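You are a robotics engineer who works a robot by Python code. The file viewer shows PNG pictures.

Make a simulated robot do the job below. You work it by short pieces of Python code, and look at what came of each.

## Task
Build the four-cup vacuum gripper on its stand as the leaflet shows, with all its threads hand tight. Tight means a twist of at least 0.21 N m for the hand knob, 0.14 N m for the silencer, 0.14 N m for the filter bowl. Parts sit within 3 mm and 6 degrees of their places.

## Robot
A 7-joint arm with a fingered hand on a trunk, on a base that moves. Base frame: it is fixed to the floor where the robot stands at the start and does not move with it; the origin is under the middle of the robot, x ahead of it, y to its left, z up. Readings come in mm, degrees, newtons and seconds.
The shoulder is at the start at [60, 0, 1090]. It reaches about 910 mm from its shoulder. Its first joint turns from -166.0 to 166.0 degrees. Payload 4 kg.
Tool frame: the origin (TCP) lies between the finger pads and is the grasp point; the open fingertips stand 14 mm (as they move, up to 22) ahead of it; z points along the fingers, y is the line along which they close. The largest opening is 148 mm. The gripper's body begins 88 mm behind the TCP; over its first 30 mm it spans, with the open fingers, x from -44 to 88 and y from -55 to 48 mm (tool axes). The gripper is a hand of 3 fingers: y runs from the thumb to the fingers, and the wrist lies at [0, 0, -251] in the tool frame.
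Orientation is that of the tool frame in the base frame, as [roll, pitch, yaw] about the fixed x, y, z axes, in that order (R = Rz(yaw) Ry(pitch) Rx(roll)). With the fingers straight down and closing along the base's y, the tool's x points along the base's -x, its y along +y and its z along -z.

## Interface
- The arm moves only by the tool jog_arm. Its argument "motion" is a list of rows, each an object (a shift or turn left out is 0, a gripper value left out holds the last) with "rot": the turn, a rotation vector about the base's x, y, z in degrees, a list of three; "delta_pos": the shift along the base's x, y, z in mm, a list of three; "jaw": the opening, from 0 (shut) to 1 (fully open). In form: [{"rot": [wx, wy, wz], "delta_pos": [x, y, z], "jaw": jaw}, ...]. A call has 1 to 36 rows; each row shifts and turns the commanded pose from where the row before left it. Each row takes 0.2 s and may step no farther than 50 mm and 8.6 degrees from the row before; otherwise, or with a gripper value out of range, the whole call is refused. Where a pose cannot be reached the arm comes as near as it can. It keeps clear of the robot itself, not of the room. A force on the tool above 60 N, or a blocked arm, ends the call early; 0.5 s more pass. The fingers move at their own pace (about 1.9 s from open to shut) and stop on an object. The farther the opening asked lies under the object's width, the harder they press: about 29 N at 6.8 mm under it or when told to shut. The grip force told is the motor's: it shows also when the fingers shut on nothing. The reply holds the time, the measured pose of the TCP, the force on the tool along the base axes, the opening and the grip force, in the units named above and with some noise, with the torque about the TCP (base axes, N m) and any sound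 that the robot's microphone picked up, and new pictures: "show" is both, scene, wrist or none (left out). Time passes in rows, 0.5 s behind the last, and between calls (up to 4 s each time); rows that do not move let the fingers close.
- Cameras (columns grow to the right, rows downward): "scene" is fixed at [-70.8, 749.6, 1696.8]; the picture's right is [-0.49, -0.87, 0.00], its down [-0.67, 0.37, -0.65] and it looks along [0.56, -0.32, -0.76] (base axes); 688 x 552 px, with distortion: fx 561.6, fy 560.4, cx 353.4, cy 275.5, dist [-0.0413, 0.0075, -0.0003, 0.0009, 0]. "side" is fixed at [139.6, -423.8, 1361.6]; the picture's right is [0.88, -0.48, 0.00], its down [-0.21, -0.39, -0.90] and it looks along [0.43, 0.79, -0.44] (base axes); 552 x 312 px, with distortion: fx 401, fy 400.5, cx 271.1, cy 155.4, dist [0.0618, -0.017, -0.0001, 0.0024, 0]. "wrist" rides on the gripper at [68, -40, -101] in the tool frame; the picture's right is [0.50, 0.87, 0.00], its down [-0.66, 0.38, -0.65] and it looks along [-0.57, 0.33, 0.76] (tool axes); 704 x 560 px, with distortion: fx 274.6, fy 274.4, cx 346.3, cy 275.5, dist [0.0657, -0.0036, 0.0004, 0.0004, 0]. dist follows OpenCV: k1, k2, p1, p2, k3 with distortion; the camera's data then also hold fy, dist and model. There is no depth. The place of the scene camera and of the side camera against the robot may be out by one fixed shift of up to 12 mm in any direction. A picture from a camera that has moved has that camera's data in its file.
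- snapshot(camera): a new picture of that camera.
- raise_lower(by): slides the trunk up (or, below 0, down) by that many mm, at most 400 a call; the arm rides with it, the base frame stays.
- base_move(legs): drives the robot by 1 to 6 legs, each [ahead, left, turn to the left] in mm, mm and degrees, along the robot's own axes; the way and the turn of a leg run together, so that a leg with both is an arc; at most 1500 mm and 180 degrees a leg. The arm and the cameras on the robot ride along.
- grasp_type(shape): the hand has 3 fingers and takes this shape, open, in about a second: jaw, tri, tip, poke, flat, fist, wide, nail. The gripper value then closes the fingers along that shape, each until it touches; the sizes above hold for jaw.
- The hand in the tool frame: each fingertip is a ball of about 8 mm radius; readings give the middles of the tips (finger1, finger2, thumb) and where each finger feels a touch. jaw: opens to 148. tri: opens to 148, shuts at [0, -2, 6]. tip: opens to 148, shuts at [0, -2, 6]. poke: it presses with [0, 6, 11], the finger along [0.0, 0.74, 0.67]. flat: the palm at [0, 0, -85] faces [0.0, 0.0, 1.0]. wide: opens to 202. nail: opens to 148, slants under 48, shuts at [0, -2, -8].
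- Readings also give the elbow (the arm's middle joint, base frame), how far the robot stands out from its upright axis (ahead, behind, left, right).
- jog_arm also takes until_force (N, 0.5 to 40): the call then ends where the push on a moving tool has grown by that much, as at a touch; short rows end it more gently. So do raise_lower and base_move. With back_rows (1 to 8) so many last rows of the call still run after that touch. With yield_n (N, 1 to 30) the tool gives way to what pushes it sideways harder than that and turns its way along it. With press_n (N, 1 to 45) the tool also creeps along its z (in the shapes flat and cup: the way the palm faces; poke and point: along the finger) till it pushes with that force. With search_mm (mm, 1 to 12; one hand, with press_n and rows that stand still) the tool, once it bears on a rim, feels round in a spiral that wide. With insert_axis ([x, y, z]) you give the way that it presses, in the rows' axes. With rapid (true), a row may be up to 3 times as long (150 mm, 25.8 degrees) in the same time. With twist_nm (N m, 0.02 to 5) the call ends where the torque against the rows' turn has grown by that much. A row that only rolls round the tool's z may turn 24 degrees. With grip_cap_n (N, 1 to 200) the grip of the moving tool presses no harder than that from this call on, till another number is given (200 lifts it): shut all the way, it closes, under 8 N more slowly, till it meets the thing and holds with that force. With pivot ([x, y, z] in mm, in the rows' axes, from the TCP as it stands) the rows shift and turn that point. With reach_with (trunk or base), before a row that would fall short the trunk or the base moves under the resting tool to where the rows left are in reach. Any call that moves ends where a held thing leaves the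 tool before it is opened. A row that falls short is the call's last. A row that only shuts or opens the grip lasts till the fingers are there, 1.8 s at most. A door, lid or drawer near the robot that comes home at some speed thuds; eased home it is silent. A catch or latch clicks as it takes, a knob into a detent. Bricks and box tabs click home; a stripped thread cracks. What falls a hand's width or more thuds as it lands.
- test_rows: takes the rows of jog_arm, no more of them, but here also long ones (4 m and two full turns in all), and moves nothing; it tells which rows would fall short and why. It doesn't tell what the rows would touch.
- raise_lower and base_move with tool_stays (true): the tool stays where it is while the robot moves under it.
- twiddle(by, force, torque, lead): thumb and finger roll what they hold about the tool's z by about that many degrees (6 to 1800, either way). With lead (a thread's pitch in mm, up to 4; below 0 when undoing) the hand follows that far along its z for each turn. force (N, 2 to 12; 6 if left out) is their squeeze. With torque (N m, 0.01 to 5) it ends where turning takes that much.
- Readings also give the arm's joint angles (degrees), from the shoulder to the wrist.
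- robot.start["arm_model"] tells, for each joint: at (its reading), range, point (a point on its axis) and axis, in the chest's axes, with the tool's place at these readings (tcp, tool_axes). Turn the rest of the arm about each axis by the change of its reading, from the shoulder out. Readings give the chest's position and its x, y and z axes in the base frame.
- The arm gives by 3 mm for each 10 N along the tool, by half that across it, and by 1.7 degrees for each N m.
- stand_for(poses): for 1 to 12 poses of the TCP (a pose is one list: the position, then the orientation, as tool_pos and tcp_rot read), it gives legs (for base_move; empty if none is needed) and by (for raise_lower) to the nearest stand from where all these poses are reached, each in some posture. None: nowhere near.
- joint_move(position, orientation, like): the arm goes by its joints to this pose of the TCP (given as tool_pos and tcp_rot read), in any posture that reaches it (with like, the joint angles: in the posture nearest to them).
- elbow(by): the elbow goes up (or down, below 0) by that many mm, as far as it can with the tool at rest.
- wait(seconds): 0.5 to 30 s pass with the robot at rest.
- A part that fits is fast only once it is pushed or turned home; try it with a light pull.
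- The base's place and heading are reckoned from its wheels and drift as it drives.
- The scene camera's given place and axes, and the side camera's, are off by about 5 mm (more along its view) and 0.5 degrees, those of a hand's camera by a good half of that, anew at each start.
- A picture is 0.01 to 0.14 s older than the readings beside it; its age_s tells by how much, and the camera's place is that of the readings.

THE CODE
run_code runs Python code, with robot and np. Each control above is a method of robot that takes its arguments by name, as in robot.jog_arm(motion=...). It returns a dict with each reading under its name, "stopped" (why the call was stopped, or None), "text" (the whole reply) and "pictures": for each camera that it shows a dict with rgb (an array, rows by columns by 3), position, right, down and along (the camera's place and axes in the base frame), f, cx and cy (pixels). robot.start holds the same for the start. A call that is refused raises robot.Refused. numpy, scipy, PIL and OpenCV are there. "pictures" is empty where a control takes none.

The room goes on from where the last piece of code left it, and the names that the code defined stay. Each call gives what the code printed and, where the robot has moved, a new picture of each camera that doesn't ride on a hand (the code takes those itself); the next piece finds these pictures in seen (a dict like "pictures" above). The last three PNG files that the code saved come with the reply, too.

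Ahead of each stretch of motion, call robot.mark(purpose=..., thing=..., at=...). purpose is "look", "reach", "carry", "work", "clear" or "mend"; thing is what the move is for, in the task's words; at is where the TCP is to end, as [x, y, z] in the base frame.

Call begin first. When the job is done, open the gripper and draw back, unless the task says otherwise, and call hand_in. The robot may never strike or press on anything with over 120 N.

Request:
begin()

```text
The code runs in /workdir/runs/start0.
time_s: 0.0
tool_pos: [395.5, -18.1, 1120.7]
tcp_rot: [-180.0, 0.0, -179.9]
ft_force: [0.4, 1.0, 0.1]
wrist_torque: [0.03, -0.03, 0.03]
width: 147.7
grasp_force: 0.0
shape: jaw
fingertips: [[71.3, 41.5, 6.1], [-71.5, 41.6, 5.3], [-0.2, -81.9, 6.5]]
joint angles: [-33.1, -4.4, -34.2, 110.0, -2.6, 73.6, -90.3]
elbow: [78.3, -15.3, 1427.5]
trunk travel left (down, up): [-525.0, 65.0]
robot x, y, heading: [-2.4, -0.1, -0.1]
stands out: [478.0, 285.0, 338.0, 261.0]
chest position: [0.4, 1.2, 1089.7]
chest axes: [[1.0, 0.0, 0.0], [0.0, 1.0, -0.0001], [0.0, 0.0001, 1.0]]
at 0 s; pictures: scene, side
```

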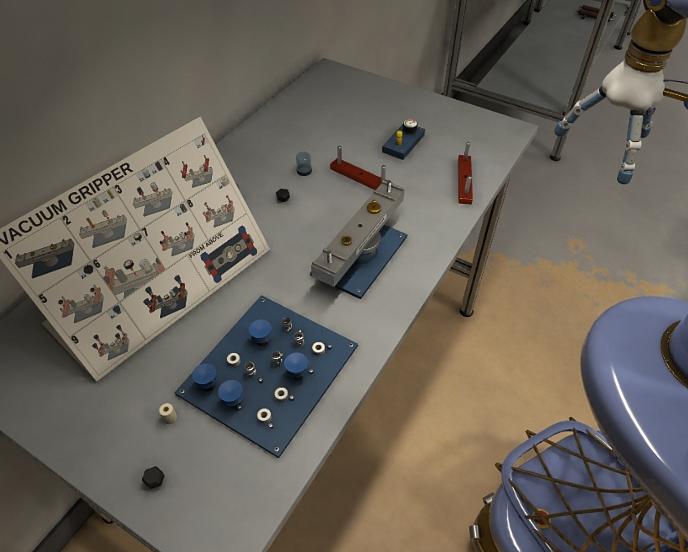

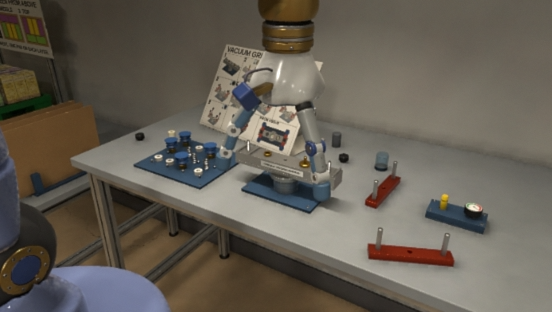

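```python
import numpy as np, cv2
from PIL import Image
print(robot.start.keys())
for k,v in robot.start.items():
    if k!='pictures': print(k, v)
for c,p in robot.start['pictures'].items():
    print(c,{k:v for k,v in p.items() if k!='rgb'})
r=robot.snapshot(camera='wrist')
print(r.keys())
p=r['pictures']['wrist']
print({k:v for k,v in p.items() if k!='rgb'})
Image.fromarray(p['rgb']).save('w0.png')
s=robot.start['pictures']['scene']['rgb']
Image.fromarray(s[100:400,0:300]).resize((1200,1200),Image.LANCZOS).save('leaf.png')
```

```text
dict_keys(['stopped', 'text', 'time_s', 'tool_pos', 'tcp_rot', 'ft_force', 'wrist_torque', 'width', 'grasp_force', 'shape', 'fingertips', 'joint angles', 'elbow', 'trunk travel left (down, up)', 'robot x, y, heading', 'stands out', 'chest position', 'chest axes', 'pictures', 'arm_model'])
stopped None
text time_s: 0.0
tool_pos: [395.5, -18.1, 1120.7]
tcp_rot: [-180.0, 0.0, -179.9]
ft_force: [0.4, 1.0, 0.1]
wrist_torque: [0.03, -0.03, 0.03]
width: 147.7
grasp_force: 0.0
shape: jaw
fingertips: [[71.3, 41.5, 6.1], [-71.5, 41.6, 5.3], [-0.2, -81.9, 6.5]]
joint angles: [-33.1, -4.4, -34.2, 110.0, -2.6, 73.6, -90.3]
elbow: [78.3, -15.3, 1427.5]
trunk travel left (down, up): [-525.0, 65.0]
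robot x, y, heading: [-2.4, -0.1, -0.1]
stands out: [478.0, 285.0, 338.0, 261.0]
chest position: [0.4, 1.2, 1089.7]
chest axes: [[1.0, 0.0, 0.0], [0.0, 1.0, -0.0001], [0.0, 0.0001, 1.0]]
time_s 0.0
tool_pos [395.5, -18.1, 1120.7]
tcp_rot [-180.0, 0.0, -179.9]
ft_force [0.4, 1.0, 0.1]
wrist_torque [0.03, -0.03, 0.03]
width 147.7
grasp_force 0.0
shape jaw
fingertips [[71.3, 41.5, 6.1], [-71.5, 41.6, 5.3], [-0.2, -81.9, 6.5]]
joint angles [-33.1, -4.4, -34.2, 110.0, -2.6, 73.6, -90.3]
elbow [78.3, -15.3, 1427.5]
trunk travel left (down, up) [-525.0, 65.0]
robot x, y, heading [-2.4, -0.1, -0.1]
stands out [478.0, 285.0, 338.0, 261.0]
chest position [0.4, 1.2, 1089.7]
chest axes [[1.0, 0.0, 0.0], [0.0, 1.0, -0.0001], [0.0, 0.0001, 1.0]]
arm_model {'at': [-33.08, -4.35, -34.22, 110.03, -2.56, 73.57, -90.35], 'range': [[-164.0, 164.0], [-84.0, 118.0], [-147.0, 147.0], [2.0, 147.0], [-164.0, 164.0], [-115.0, 115.0], [-172.0, 172.0]], 'point': [[60.0, -0.1, -161.7], [60.0, -0.1, 0.2], [53.6, -4.3, 100.9], [75.0, -14.8, 338.1], [184.6, -17.1, 343.9], [395.5, -18.4, 281.7], [395.5, -18.4, 211.7]], 'axis': [[0.0, 0.0001, -1.0], [-0.5458, 0.8379, 0.0], [-0.0636, -0.0415, 0.9971], [0.0186, 0.9989, 0.0427], [0.9592, -0.0058, -0.2826], [0.006, 1.0, -0.0001], [0.0002, -0.0001, -1.0]], 'slides': [False, False, False, False, False, False, False], 'tcp': [395.6, -18.4, 31.0], 'tool_axes': [[-1.0, -0.0001, -0.0002], [-0.0001, 1.0, -0.0001], [0.0002, -0.0001, -1.0]]}
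scene {'position': array([ -70.8,  749.6, 1696.8]), 'right': array([-0.4903, -0.8716,  0.    ]), 'down': array([-0.6655,  0.3744, -0.6457]), 'along': array([ 0.5628, -0.3165, -0.7636]), 'f': 561.6, 'cx': 353.4, 'cy': 275.5, 'fy': 560.4, 'dist': array([-0.0413,  0.0075, -0.0003,  0.0009,  0.    ]), 'model': 'radial', 'age_s': 0.085}
wrist {'position': array([ 326.9,  -57.8, 1222.1]), 'right': array([-5.003e-01,  8.658e-01, -8.000e-04]), 'down': array([0.6547, 0.379 , 0.654 ]), 'along': array([ 0.5665,  0.3267, -0.7565]), 'f': 274.6, 'cx': 346.3, 'cy': 275.5, 'fy': 274.4, 'dist': array([ 0.0657, -0.0036,  0.0004,  0.0004,  0.    ]), 'model': 'radial', 'age_s': 0.053}
side {'position': array([ 139.6, -423.8, 1361.6]), 'right': array([ 0.8768, -0.4808,  0.    ]), 'down': array([-0.2111, -0.385 , -0.8984]), 'along': array([ 0.4319,  0.7878, -0.4391]), 'f': 401.0, 'cx': 271.1, 'cy': 155.4, 'fy': 400.5, 'dist': array([ 0.0618, -0.017 , -0.0001,  0.0024,  0.    ]), 'model': 'radial', 'age_s': 0.065}
dict_keys(['stopped', 'text', 'taken', 'pictures'])
{'position': array([ 326.9,  -57.8, 1222.1]), 'right': array([-5.003e-01,  8.658e-01, -8.000e-04]), 'down': array([0.6547, 0.379 , 0.654 ]), 'along': array([ 0.5665,  0.3267, -0.7565]), 'f': 274.6, 'cx': 346.3, 'cy': 275.5, 'fy': 274.4, 'dist': array([ 0.0657, -0.0036,  0.0004,  0.0004,  0.    ]), 'model': 'radial', 'age_s': 0.053}
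at 0 s; pictures: w0.png, leaf.png
```

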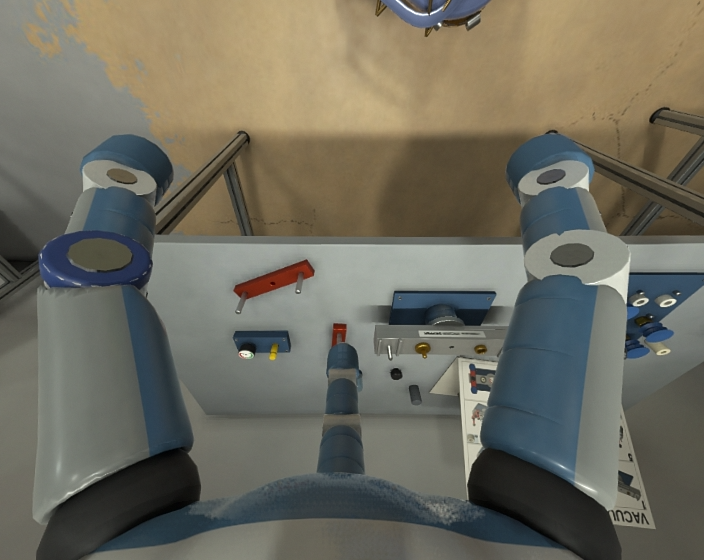

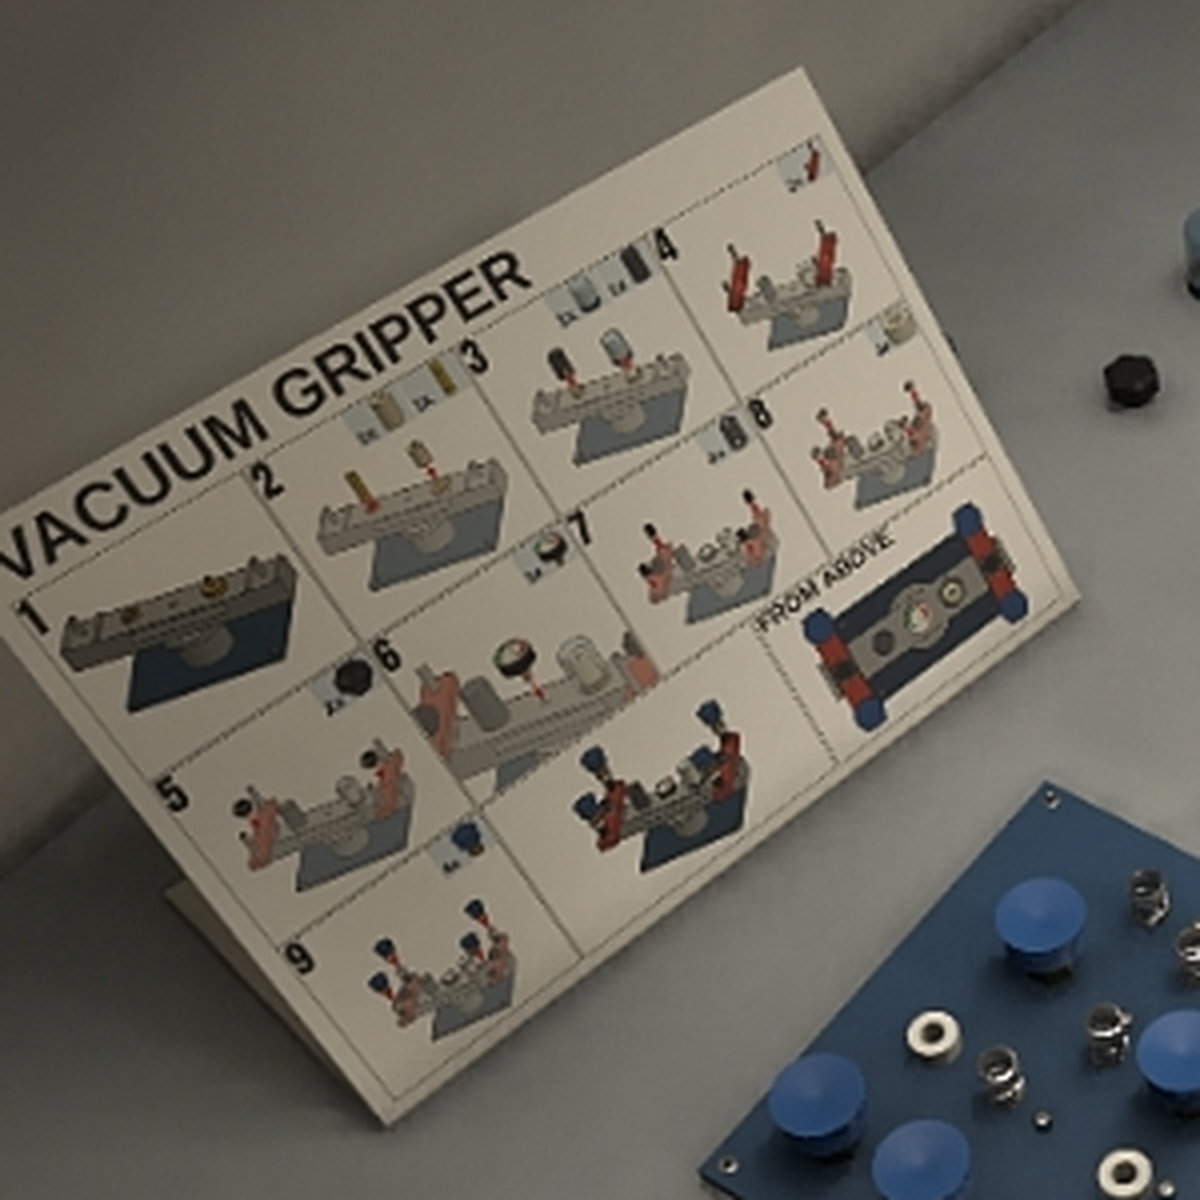

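```python
def avg(cam,n=8):
    ims=[];p=None
    for i in range(n):
        p=robot.snapshot(camera=cam)['pictures'][cam]
        ims.append(p['rgb'].astype(np.float32))
    p=dict(p); p['rgb']=np.mean(ims,0)
    return p
import time
t=time.time()
S0=avg('scene',12); D0=avg('side',12); W0=avg('wrist',8)
print(time.time()-t)
def u8(a,g=1.0): return np.clip(a*g,0,255).astype(np.uint8)
def crop(p,x0,y0,x1,y1,s,name,g=1.0,grid=False):
    a=u8(p['rgb'][y0:y1,x0:x1],g)
    a=cv2.resize(a,None,fx=s,fy=s,interpolation=cv2.INTER_CUBIC)
    Image.fromarray(a).save(name)
src=np.float32([[0,228.5],[200.5,117],[270,250],[97,382]])
# top-left corner lies outside the picture
src[0]=[-14,235]
H=cv2.getPerspectiveTransform(src,np.float32([[0,0],[1500,0],[1500,1100],[0,1100]]))
a=cv2.warpPerspective(S0['rgb'],H,(1500,1100),flags=cv2.INTER_CUBIC)
Image.fromarray(u8(a,1.35)).save('leaf.png')
crop(S0,290,100,500,310,6,'a.png',1.4)
crop(S0,130,280,370,500,5,'b.png',1.4)
```

```text
21.85935068130493
at 0 s; pictures: leaf.png, a.png, b.png
```

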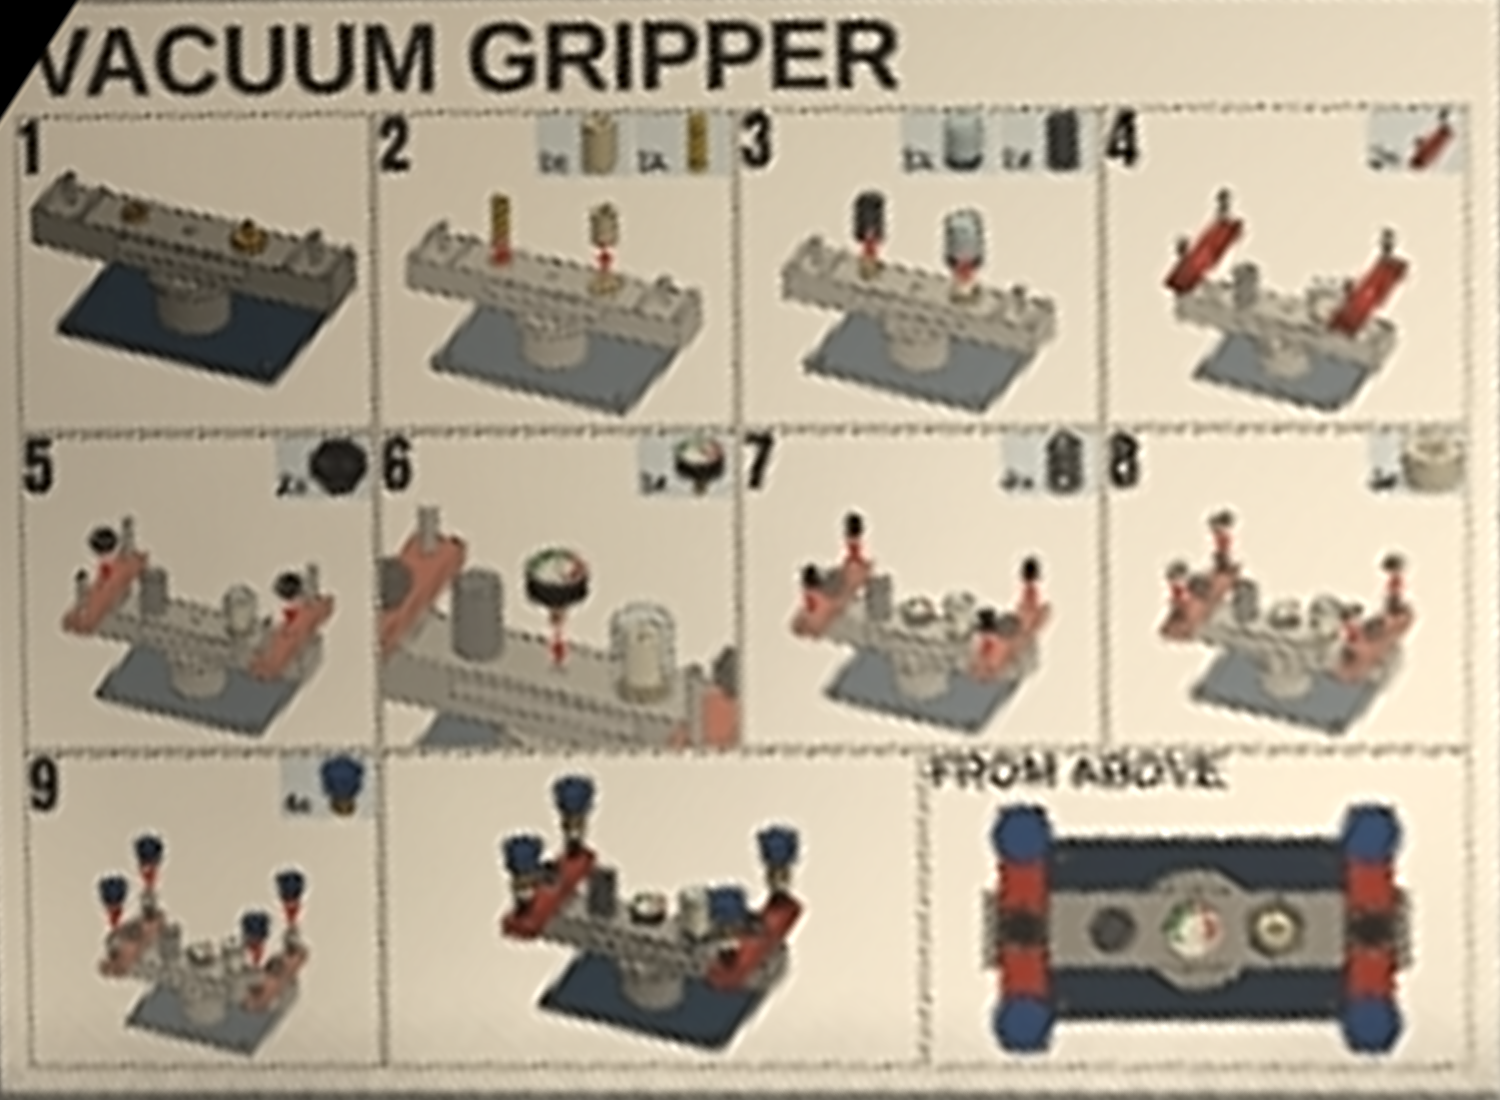

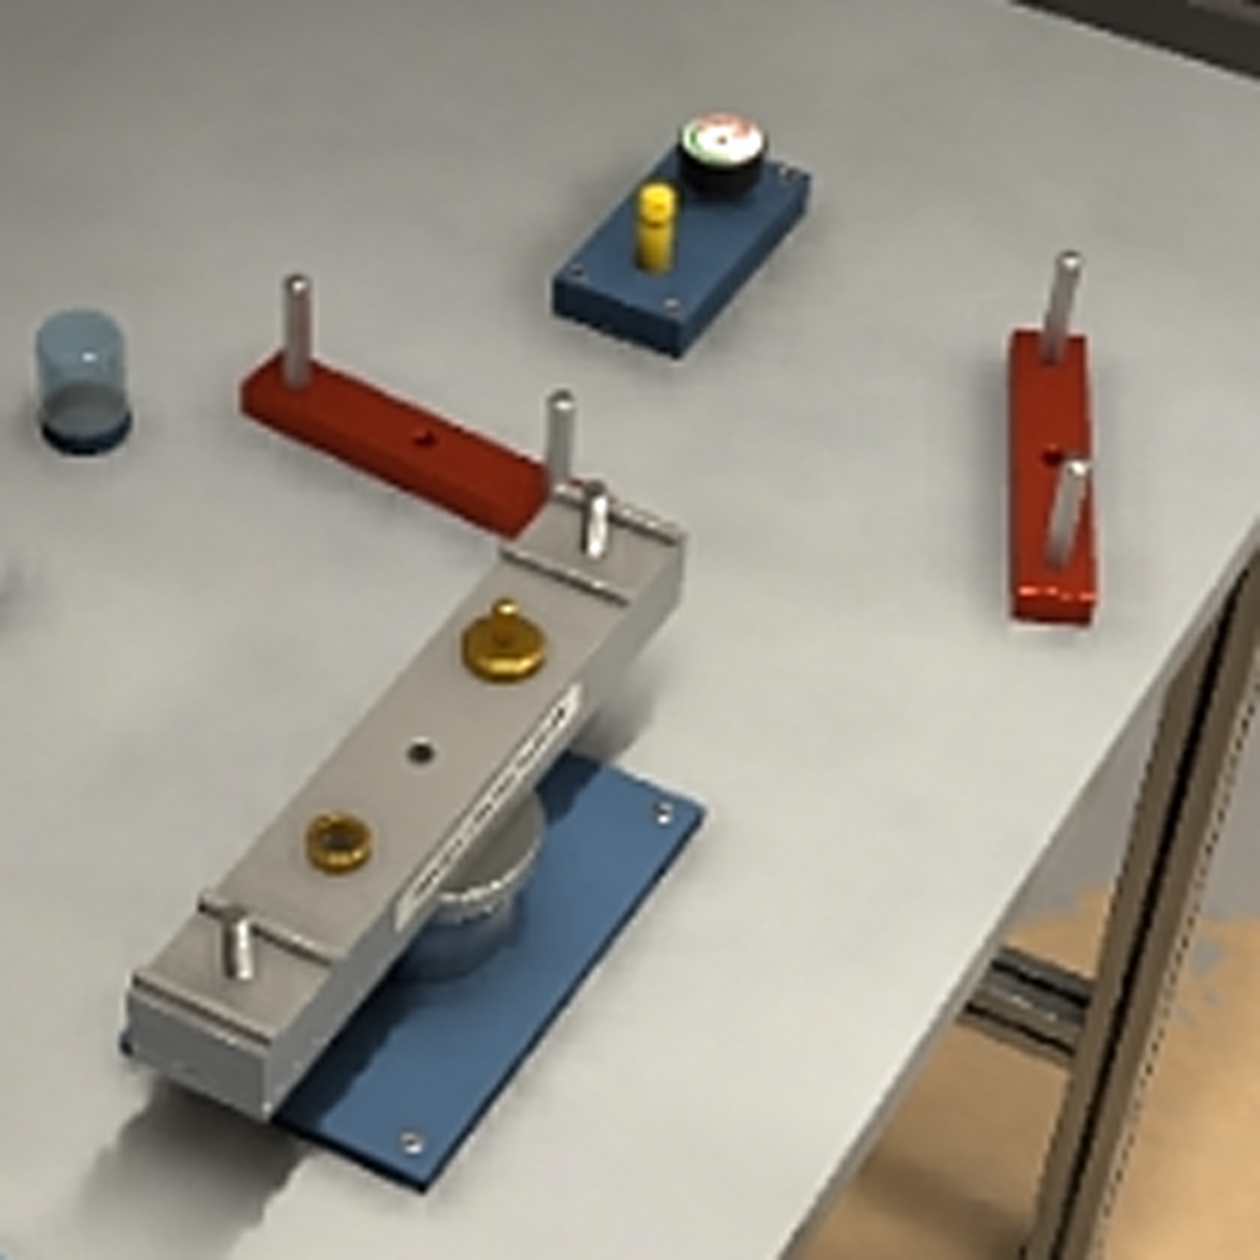

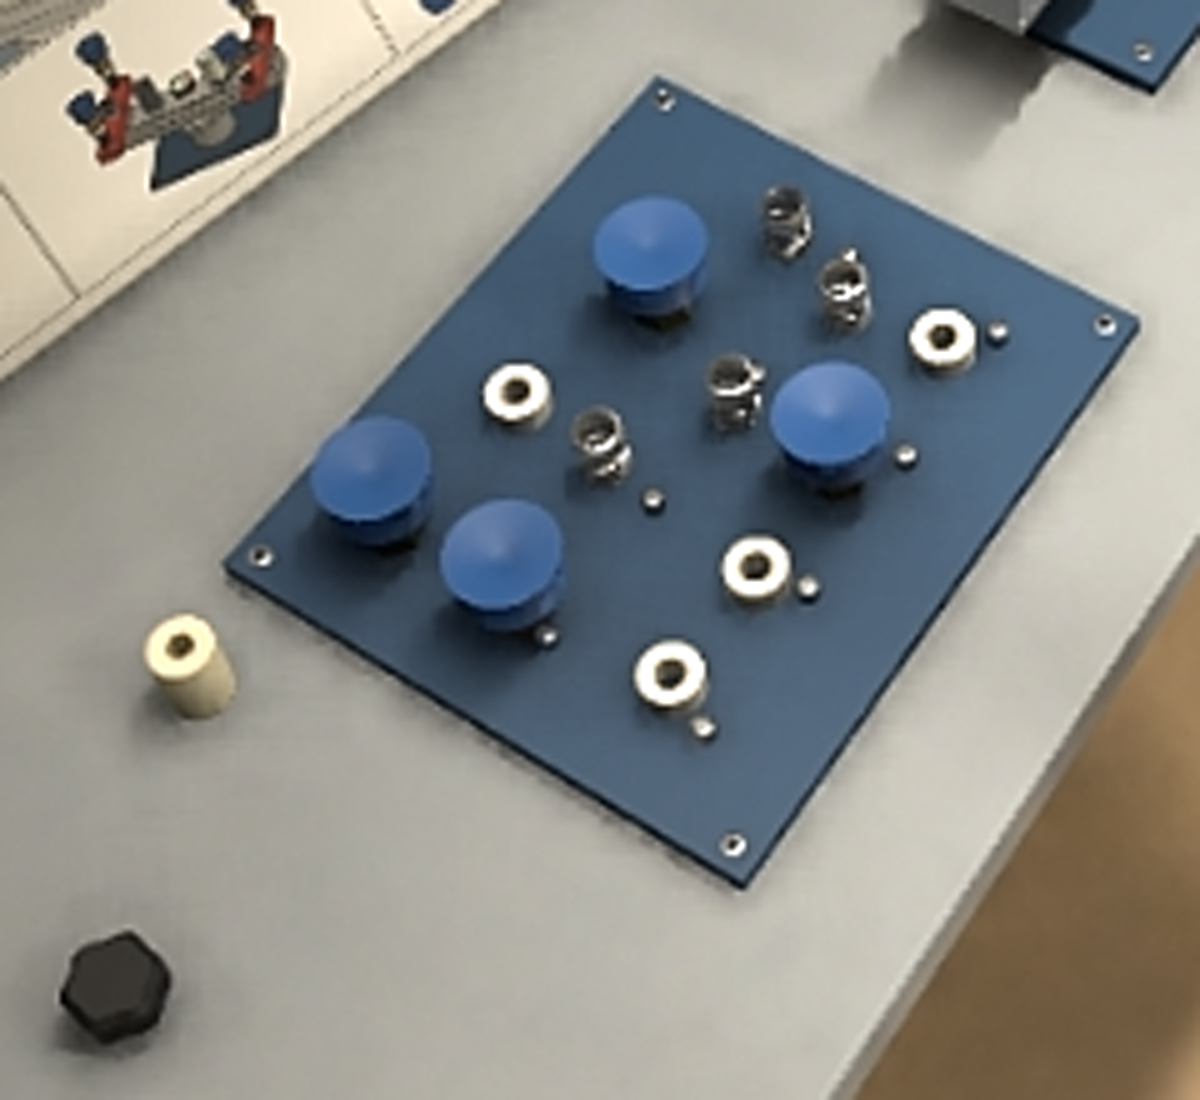

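```python
crop(D0,120,100,320,220,7,'a.png',1.2)
crop(D0,300,110,510,290,6,'b.png',1.2)
crop(W0,220,240,520,420,5,'c.png',1.2)
```

```text
at 0 s; pictures: a.png, b.png, c.png
```

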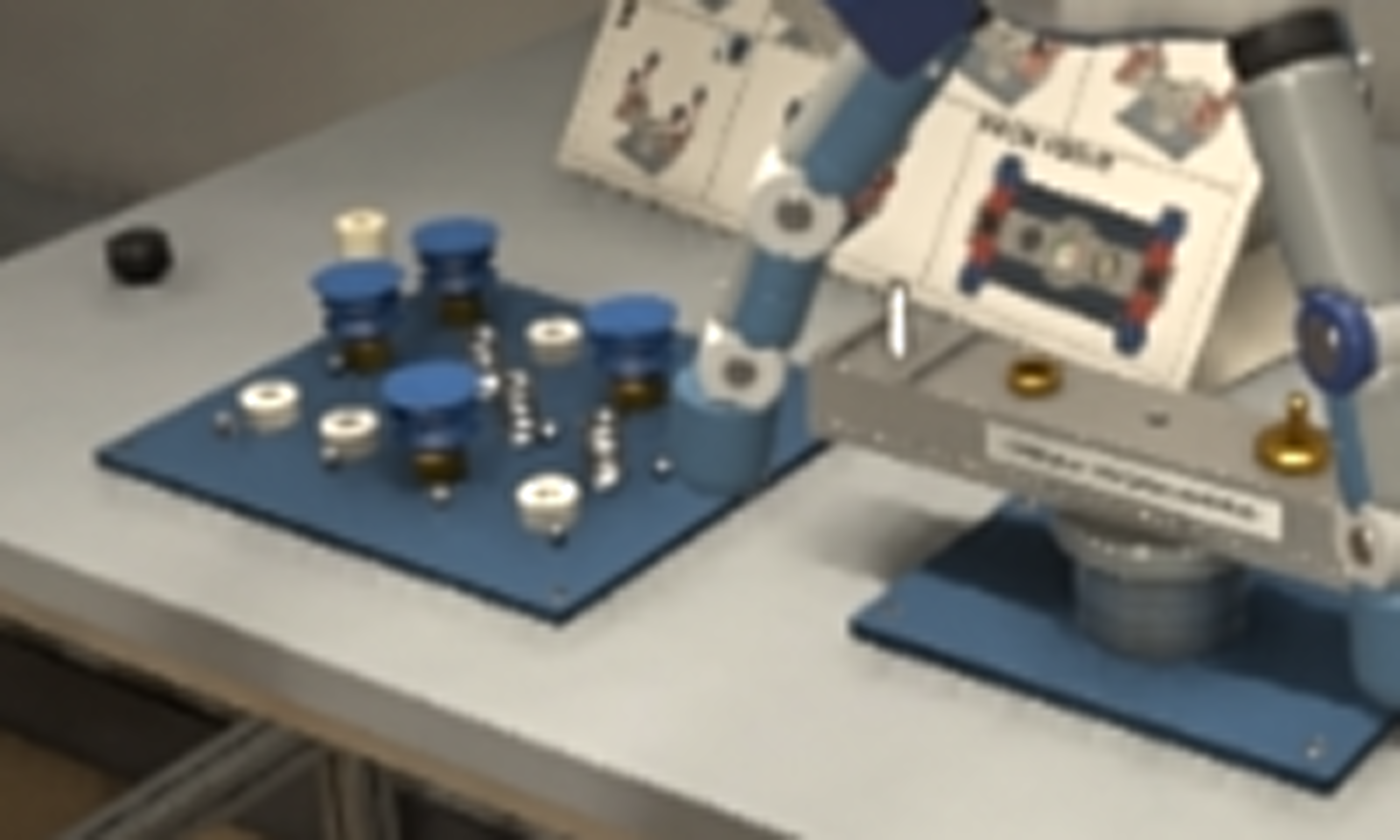

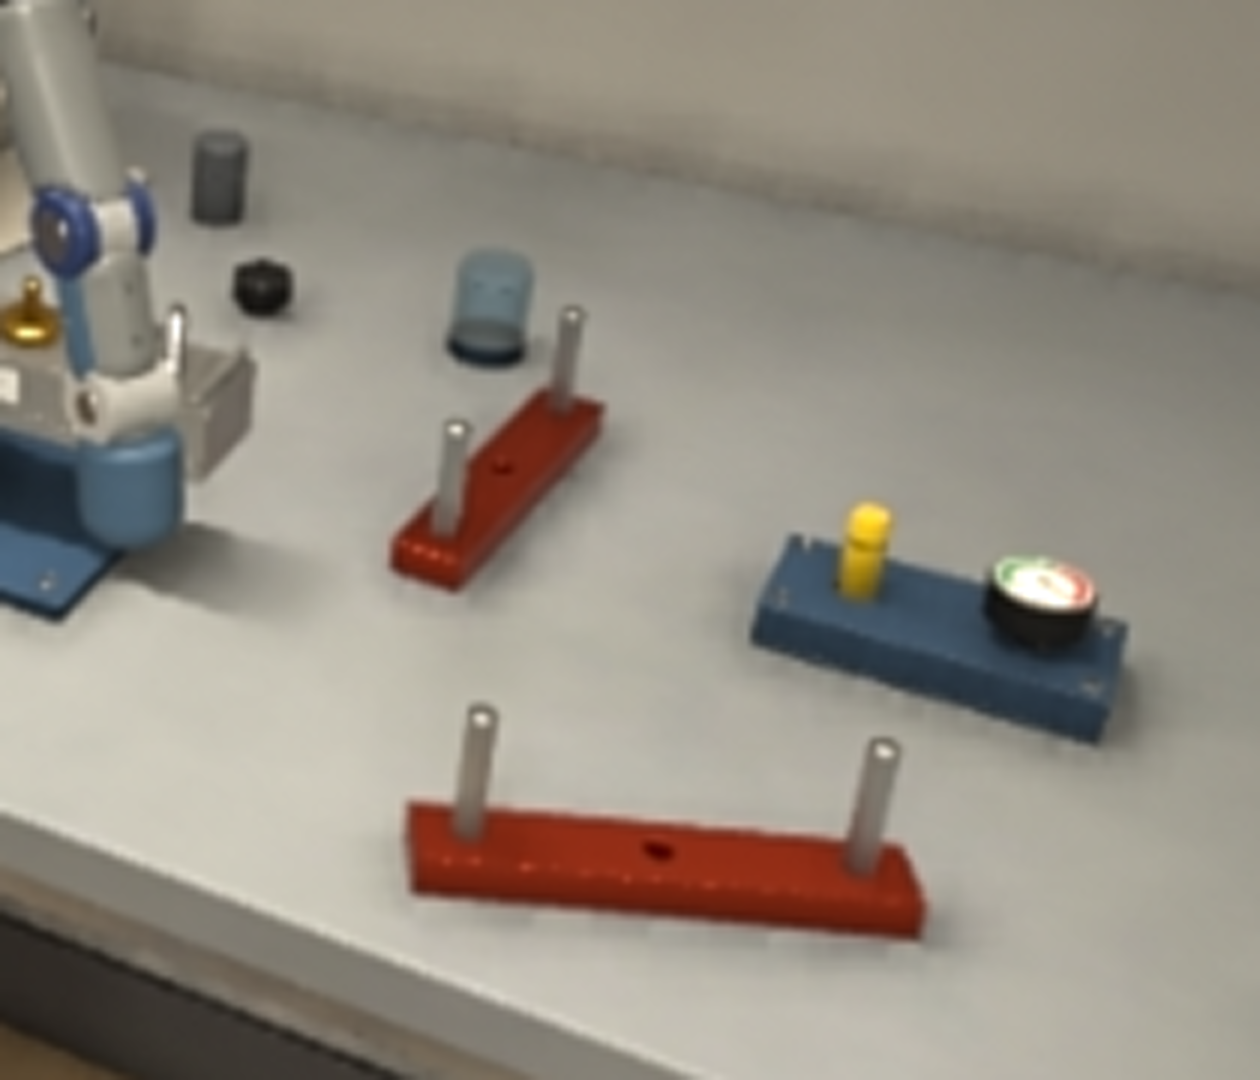

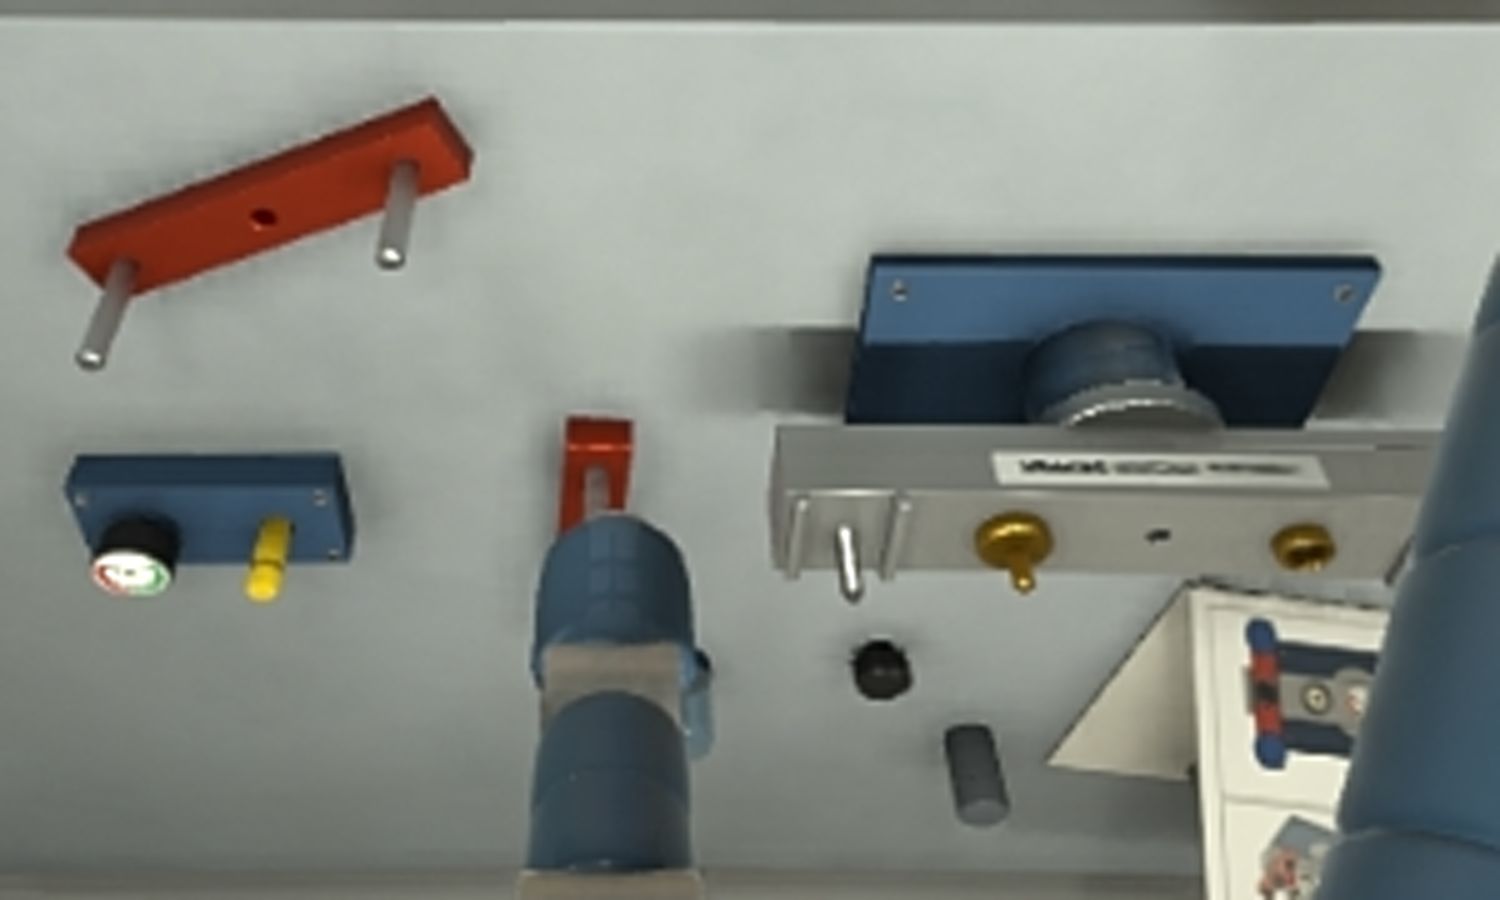

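```python
from scipy.spatial.transform import Rotation as Rot
from scipy.optimize import least_squares
np.set_printoptions(precision=2,suppress=True,linewidth=150)
def camR(p):
    M=np.array([p['right'],p['down'],p['along']],float)
    U,_,V=np.linalg.svd(M); return U@V
def K(p): return np.array([[p['f'],0,p['cx']],[0,p['fy'],p['cy']],[0,0,1.]])
def proj(p,X):
    X=np.atleast_2d(np.array(X,float)); Xc=(X-p['position'])@camR(p).T
    x=Xc[:,0]/Xc[:,2]; y=Xc[:,1]/Xc[:,2]; k1,k2,p1,p2,k3=p['dist']; r2=x*x+y*y
    d=1+k1*r2+k2*r2*r2+k3*r2**3
    xd=x*d+2*p1*x*y+p2*(r2+2*x*x); yd=y*d+p1*(r2+2*y*y)+2*p2*x*y
    return np.c_[p['f']*xd+p['cx'],p['fy']*yd+p['cy']]
def ray(p,uv):
    n=cv2.undistortPointsIter(np.array(uv,float).reshape(1,1,2),K(p),np.array(p['dist'],float),None,None,(3,50,1e-9)).ravel()
    d=camR(p).T@np.r_[n,1]; return d/np.linalg.norm(d)
def onz(p,uv,z):
    d=ray(p,uv); return p['position']+d*(z-p['position'][2])/d[2]
def tri(obs):
    A=np.zeros((3,3));b=np.zeros(3)
    for p,uv in obs:
        d=ray(p,uv);M=np.eye(3)-np.outer(d,d);A+=M;b+=M@p['position']
    return np.linalg.solve(A,b)
def cp(x0,y0,s): return lambda X,Y:(x0+(X+.5)/s-.5,y0+(Y+.5)/s-.5)
def adj(p,d):
    q=dict(p); R=camR(p)@Rot.from_rotvec(np.radians(d[3:6])).as_matrix().T
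    q['position']=np.array(p['position'])+d[:3]; q['right'],q['down'],q['along']=R; return q
sa=cp(290,100,6); sb=cp(130,280,5); da=cp(120,100,7); db=cp(300,110,6); wc=cp(220,240,5)
O={
'A1':{'S':sa(1069,261),'D':db(883,750),'W':wc(91,356)},
'A2':{'S':sa(1076,468),'D':db(481,716),'W':wc(391,256)},
'Ah':{'S':sa(1052,457),'D':db(658,850),'W':wc(263,217)},
'Bfar':{'S':sa(297,284),'D':db(572,316)},
'Bnear':{'S':sa(562,400),'D':db(456,430)},
'Bh':{'S':sa(425,438),'D':db(502,466)},
'gauge':{'S':sa(722,140),'D':db(1044,583),'W':wc(131,573)},
'yel':{'S':sa(657,197),'D':db(870,518),'W':wc(262,587)},
'studRtop':{'S':sa(597,487),'D':db(178,312),'W':wc(853,595)},
'studRbase':{'S':sa(596,552),'W':wc(845,530)},
'spig':{'S':sa(506,607),'D':da(1298,402),'W':wc(1023,583)},
'ghole':{'S':sa(421,752),'D':da(1158,418),'W':wc(1158,535)},
'sock':{'S':sa(339,838),'D':da(1034,374),'W':wc(1305,549)},
'studLtop':{'S':sa(232,915),'D':da(898,288)},
'studLbase':{'S':sa(241,972),'D':da(898,355)},
'ps1':{'S':sa(663,812),'D':da(1316,746),'W':wc(899,291)},
'ps2':{'S':sa(412,1141),'D':da(890,606),'W':wc(1344,293)},
'hs1':{'S':sa(672,303),'D':db(782,597),'W':wc(319,497)},
'hs2':{'S':sa(786,173),'D':db(1091,688),'W':wc(81,499)},
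'hs3':{'S':sa(577,271),'D':db(806,543),'W':wc(333,552)},
'bowl':{'S':sa(80,335),'D':db(496,266)},
'sil':{'D':db(221,142),'W':wc(983,806)},
'knob1':{'S':(282.5,194),'D':db(263,277),'W':wc(882,677)},
'knob2':{'S':sb(114,980),'D':da(139,245)},
'elem':{'S':sb(181,645),'D':da(361,220)},
'cup1':{'S':sb(651,243),'D':da(632,313)},
'cup2':{'S':sb(830,411),'D':da(431,383)},
'cup3':{'S':sb(502,556),'D':da(358,278)},
'cup4':{'S':sb(371,470),'D':da(455,232)},
'sp1':{'S':sb(942,337),'D':da(548,492)},
'sp2':{'S':sb(756,566),'D':da(349,422)},
'sp3':{'S':sb(670,674),'D':da(269,397)},
'sp4':{'S':sb(516,391),'D':da(553,332)},
'ts1':{'S':sb(1105,324),'D':da(560,590)},
'ts2':{'S':sb(733,845),'D':da(127,447)},
}
C0={'S':S0,'D':D0,'W':W0}
names=list(O)
X0=np.array([tri([(C0[c],uv) for c,uv in O[n].items()]) for n in names])
def res(v):
    C={c:adj(C0[c],v[6*i:6*i+6]) for i,c in enumerate('SDW')}
    X=v[18:].reshape(-1,3); r=[]
    for n,x in zip(names,X):
        for c,uv in O[n].items(): r+=list((proj(C[c],x)[0]-uv)/0.4)
    r+=list(v[0:3]/8)+list(v[3:6]/.4)+list(v[6:9]/8)+list(v[9:12]/.4)+list(v[12:15]/2)+list(v[15:18]/.3)
    return np.array(r)
sol=least_squares(res,np.r_[np.zeros(18),X0.ravel()],loss='soft_l1')
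print(sol.x[:18].reshape(3,6), np.std(sol.fun))
C1={c:adj(C0[c],sol.x[6*i:6*i+6]) for i,c in enumerate('SDW')}
P={n:x for n,x in zip(names,sol.x[18:].reshape(-1,3))}
for n in names: print(n,P[n],[np.round(proj(C1[c],P[n])[0]-uv,1) for c,uv in O[n].items()])
```

```text
[[  0.82  -3.     0.38  -0.09   0.08  -0.04]
 [  6.   -10.1    9.34  -0.33   0.01  -0.22]
 [ -0.36   0.59  -0.41   0.24  -0.11   0.05]] 0.385599529590849
A1 [759.03 -36.67 879.39] [array([0.1, 0.1]), array([-0. ,  0.1]), array([-0. ,  0.2])]
A2 [656.48  37.71 879.58] [array([-0. , -0.4]), array([-0.1,  0.2]), array([ 0.1, -0. ])]
Ah [708.47   0.43 830.87] [array([ 0.1, -0. ]), array([0.1, 0. ]), array([0.2, 0. ])]
Bfar [895.14 239.75 880.09] [array([0., 0.]), array([ 0., -0.])]
Bnear [781.06 186.8  880.71] [array([0.1, 0.2]), array([ 0.2, -0.2])]
Bh [837.99 213.67 832.87] [array([0., 0.]), array([ 0., -0.])]
gauge [920.48  21.59 859.49] [array([-0.1, -0.2]), array([-0.2,  0. ]), array([-0.1, -0.2])]
yel [889.07  74.6  868.16] [array([-0. , -0.2]), array([-0.,  0.]), array([ 0.1, -0.1])]
studRtop [676.54 239.41 937.06] [array([-0. ,  0.1]), array([-0.1, -0.4]), array([-0.2, -0.1])]
studRbase [674.92 239.34 909.75] [array([-0.1, -0.3]), array([ 0.1, -0.2])]
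spig [644.72 294.71 931.59] [array([-0. , -0.1]), array([-0.1, -0. ]), array([-0. , -0.1])]
ghole [617.03 343.1  910.3 ] [array([0., 0.]), array([-0.1,  0. ]), array([-0.1,  0.1])]
sock [590.64 388.52 915.68] [array([0.1, 0.2]), array([-0. , -0.3]), array([-0.1,  0. ])]
studLtop [561.62 441.92 935.37] [array([0. , 0.1]), array([ 0.1, -0.1])]
studLbase [560.54 440.18 908.71] [array([0.1, 0.2]), array([ 0.3, -0.3])]
ps1 [620.96 239.6  827.56] [array([-0.1, -0.3]), array([-0. ,  0.1]), array([ 0.1, -0.2])]
ps2 [532.37 394.13 827.76] [array([-0. , -0.1]), array([0.2, 0.3]), array([0.2, 0. ])]
hs1 [859.5   83.52 835.74] [array([0. , 0.3]), array([-0., -0.]), array([-0.2,  0.2])]
hs2 [913.64  -9.96 834.78] [array([0.1, 0.3]), array([ 0.3, -0.2]), array([ 0.2, -0. ])]
hs3 [898.04 106.04 835.65] [array([-0. ,  0.1]), array([-0.2,  0.2]), array([-0.2,  0.4])]
bowl [928.54 319.87 862.7 ] [array([0. , 0.1]), array([ 0.1, -0.1])]
sil [913.7  514.03 856.03] [array([-0.1,  0.3]), array([-0. ,  0.2])]
knob1 [860.38 407.78 833.27] [array([-0.1, -0.4]), array([-0.3,  0.3]), array([ 0., -0.])]
knob2 [360.87 860.94 835.06] [array([0., 0.]), array([ 0., -0.])]
elem [453.26 806.22 849.59] [array([-0., -0.]), array([-0.,  0.])]
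cup1 [514.12 608.32 867.49] [array([-0. , -0.1]), array([-0.1,  0.1])]
cup2 [418.66 582.77 868.25] [array([0. , 0.1]), array([ 0.1, -0.1])]
cup3 [422.6  701.58 866.61] [array([-0. , -0.1]), array([-0.1,  0.1])]
cup4 [474.58 728.45 867.35] [array([-0.1, -0.2]), array([-0.3,  0.3])]
sp1 [445.59 527.61 836.95] [array([0., 0.]), array([ 0., -0.])]
sp2 [393.81 625.45 837.28] [array([0., 0.]), array([ 0., -0.])]
sp3 [371.65 667.23 836.16] [array([0. , 0.1]), array([ 0.1, -0.1])]
sp4 [499.6  671.13 836.64] [array([0. , 0.1]), array([ 0.2, -0.1])]
ts1 [428.3  469.79 825.84] [array([-0.1, -0.1]), array([-0.2,  0.1])]
ts2 [312.26 672.69 824.37] [array([0., 0.]), array([ 0.1, -0. ])]
at 0 s; pictures: none, as the robot has not moved
```

```python
S,D,W=C1['S'],C1['D'],C1['W']
G=np.array([617.5,341.8,0]); th=np.radians(29.8)
ea=np.array([np.cos(th),np.sin(th),0]); el=np.array([-np.sin(th),np.cos(th),0])
def T(x): x=np.array(x,float); return np.array([(x-G)@ea,(x-G)@el,x[2]])
def B(a,l,z): return G+a*ea+l*el+[0,0,z]
for n in names: print(n,T(P[n]))
for uv in [(537,126),(400,340),(267,548),(324,59),(0,430)]: print('edgeS',T(onz(S,uv,820)))
for uv in [(160,243),(350,244),(700,243)]: print('edgeW',T(onz(W,uv,820)))
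print('robot',T([0,0,0]))
for uv in [(97,382),(270,250)]: print('leaflet bottom',T(onz(S,uv,820)))
print('leaflet top R',T(tri([(S,(200.5,117)),(W,(655,529))])))
def pose(a,l,z,yaw=-150): return list(B(a,l,z))+[180,0,yaw]
for nm,ps in {'sil':[pose(343,2,850)],'silstand':[pose(343,2,850),pose(343,2,980),pose(0,0,950)],'knob2':[pose(35,578,835),pose(0,116,950)],'gauge':[pose(104,-429,850),pose(0,0,950)],
  'all':[pose(343,2,850),pose(35,578,835),pose(104,-429,850),pose(0,0,950)]}.items():
    try: print(nm,robot.stand_for(poses=ps)['text'])
    except Exception as e: print(nm,e)
crop(S0,440,0,688,552,2.4,'a.png',1.3)
crop(D0,0,0,276,312,4,'b.png',1.3)
```

```text
A1 [ -65.27 -398.76  879.39]
A2 [-117.3  -283.26  879.58]
Ah [ -90.72 -341.44  830.87]
Bfar [ 190.22 -226.53  880.09]
Bnear [  64.9  -215.79  880.71]
Bh [ 127.66 -220.76  832.87]
gauge [ 103.78 -428.44  859.49]
yel [ 102.86 -366.83  868.16]
studRtop [   0.35 -118.19  937.06]
studRbase [  -1.09 -117.45  909.75]
spig [  0.22 -54.39 931.59]
ghole [  0.24   1.36 910.3 ]
sock [ -0.09  53.89 915.68]
studLtop [  1.27 114.65 935.37]
studLbase [ -0.54 113.68 908.71]
ps1 [-47.79 -90.4  827.56]
ps2 [-47.87  87.71 827.76]
hs1 [  81.64 -344.39  835.74]
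hs2 [  82.16 -452.41  834.78]
hs3 [ 126.28 -344.01  835.65]
bowl [ 259.01 -173.61  862.7 ]
sil [342.62   2.25 856.03]
knob1 [243.55 -63.45 833.27]
knob2 [ 35.31 578.03 835.06]
elem [ 88.28 484.63 849.59]
cup1 [ 42.74 282.65 867.49]
cup2 [-52.79 307.92 868.25]
cup3 [  9.67 409.07 866.61]
cup4 [ 68.13 406.55 867.35]
sp1 [-56.84 246.67 836.95]
sp2 [-53.14 357.31 837.28]
sp3 [-51.61 404.58 836.16]
sp4 [ 61.36 344.37 836.64]
ts1 [-100.58  205.09  825.84]
ts2 [-100.43  438.83  824.37]
edgeS [-169.57 -644.58  820.  ]
edgeS [-172.9   146.36  820.  ]
edgeS [-176.43  568.79  820.  ]
edgeS [ 505.22 -645.24  820.  ]
edgeS [318.44 654.24 820.  ]
edgeW [-173.77 -518.64  820.  ]
edgeW [-174.53 -193.07  820.  ]
edgeW [-173.49  378.18  820.  ]
robot [-705.71   10.28    0.  ]
leaflet bottom [246.37 502.7  820.  ]
leaflet bottom [171.27  85.42 820.  ]
leaflet top R [ 130.14  224.66 1179.8 ]
sil legs: [[450.0, 225.0, 0.0], [0.0, 0.0, 15.0]]
by: -200.0
silstand legs: [[450.0, 225.0, 0.0], [0.0, 0.0, 15.0]]
by: -200.0
knob2 legs: [[150.0, 375.0, 0.0]]
by: 0.0
gauge legs: [[375.0, 0.0, 0.0]]
by: 0.0
all legs: [[375.0, 300.0, 0.0], [0.0, 0.0, 15.0]]
by: -200.0
at 0 s; pictures: scene, side, a.png, b.png
```

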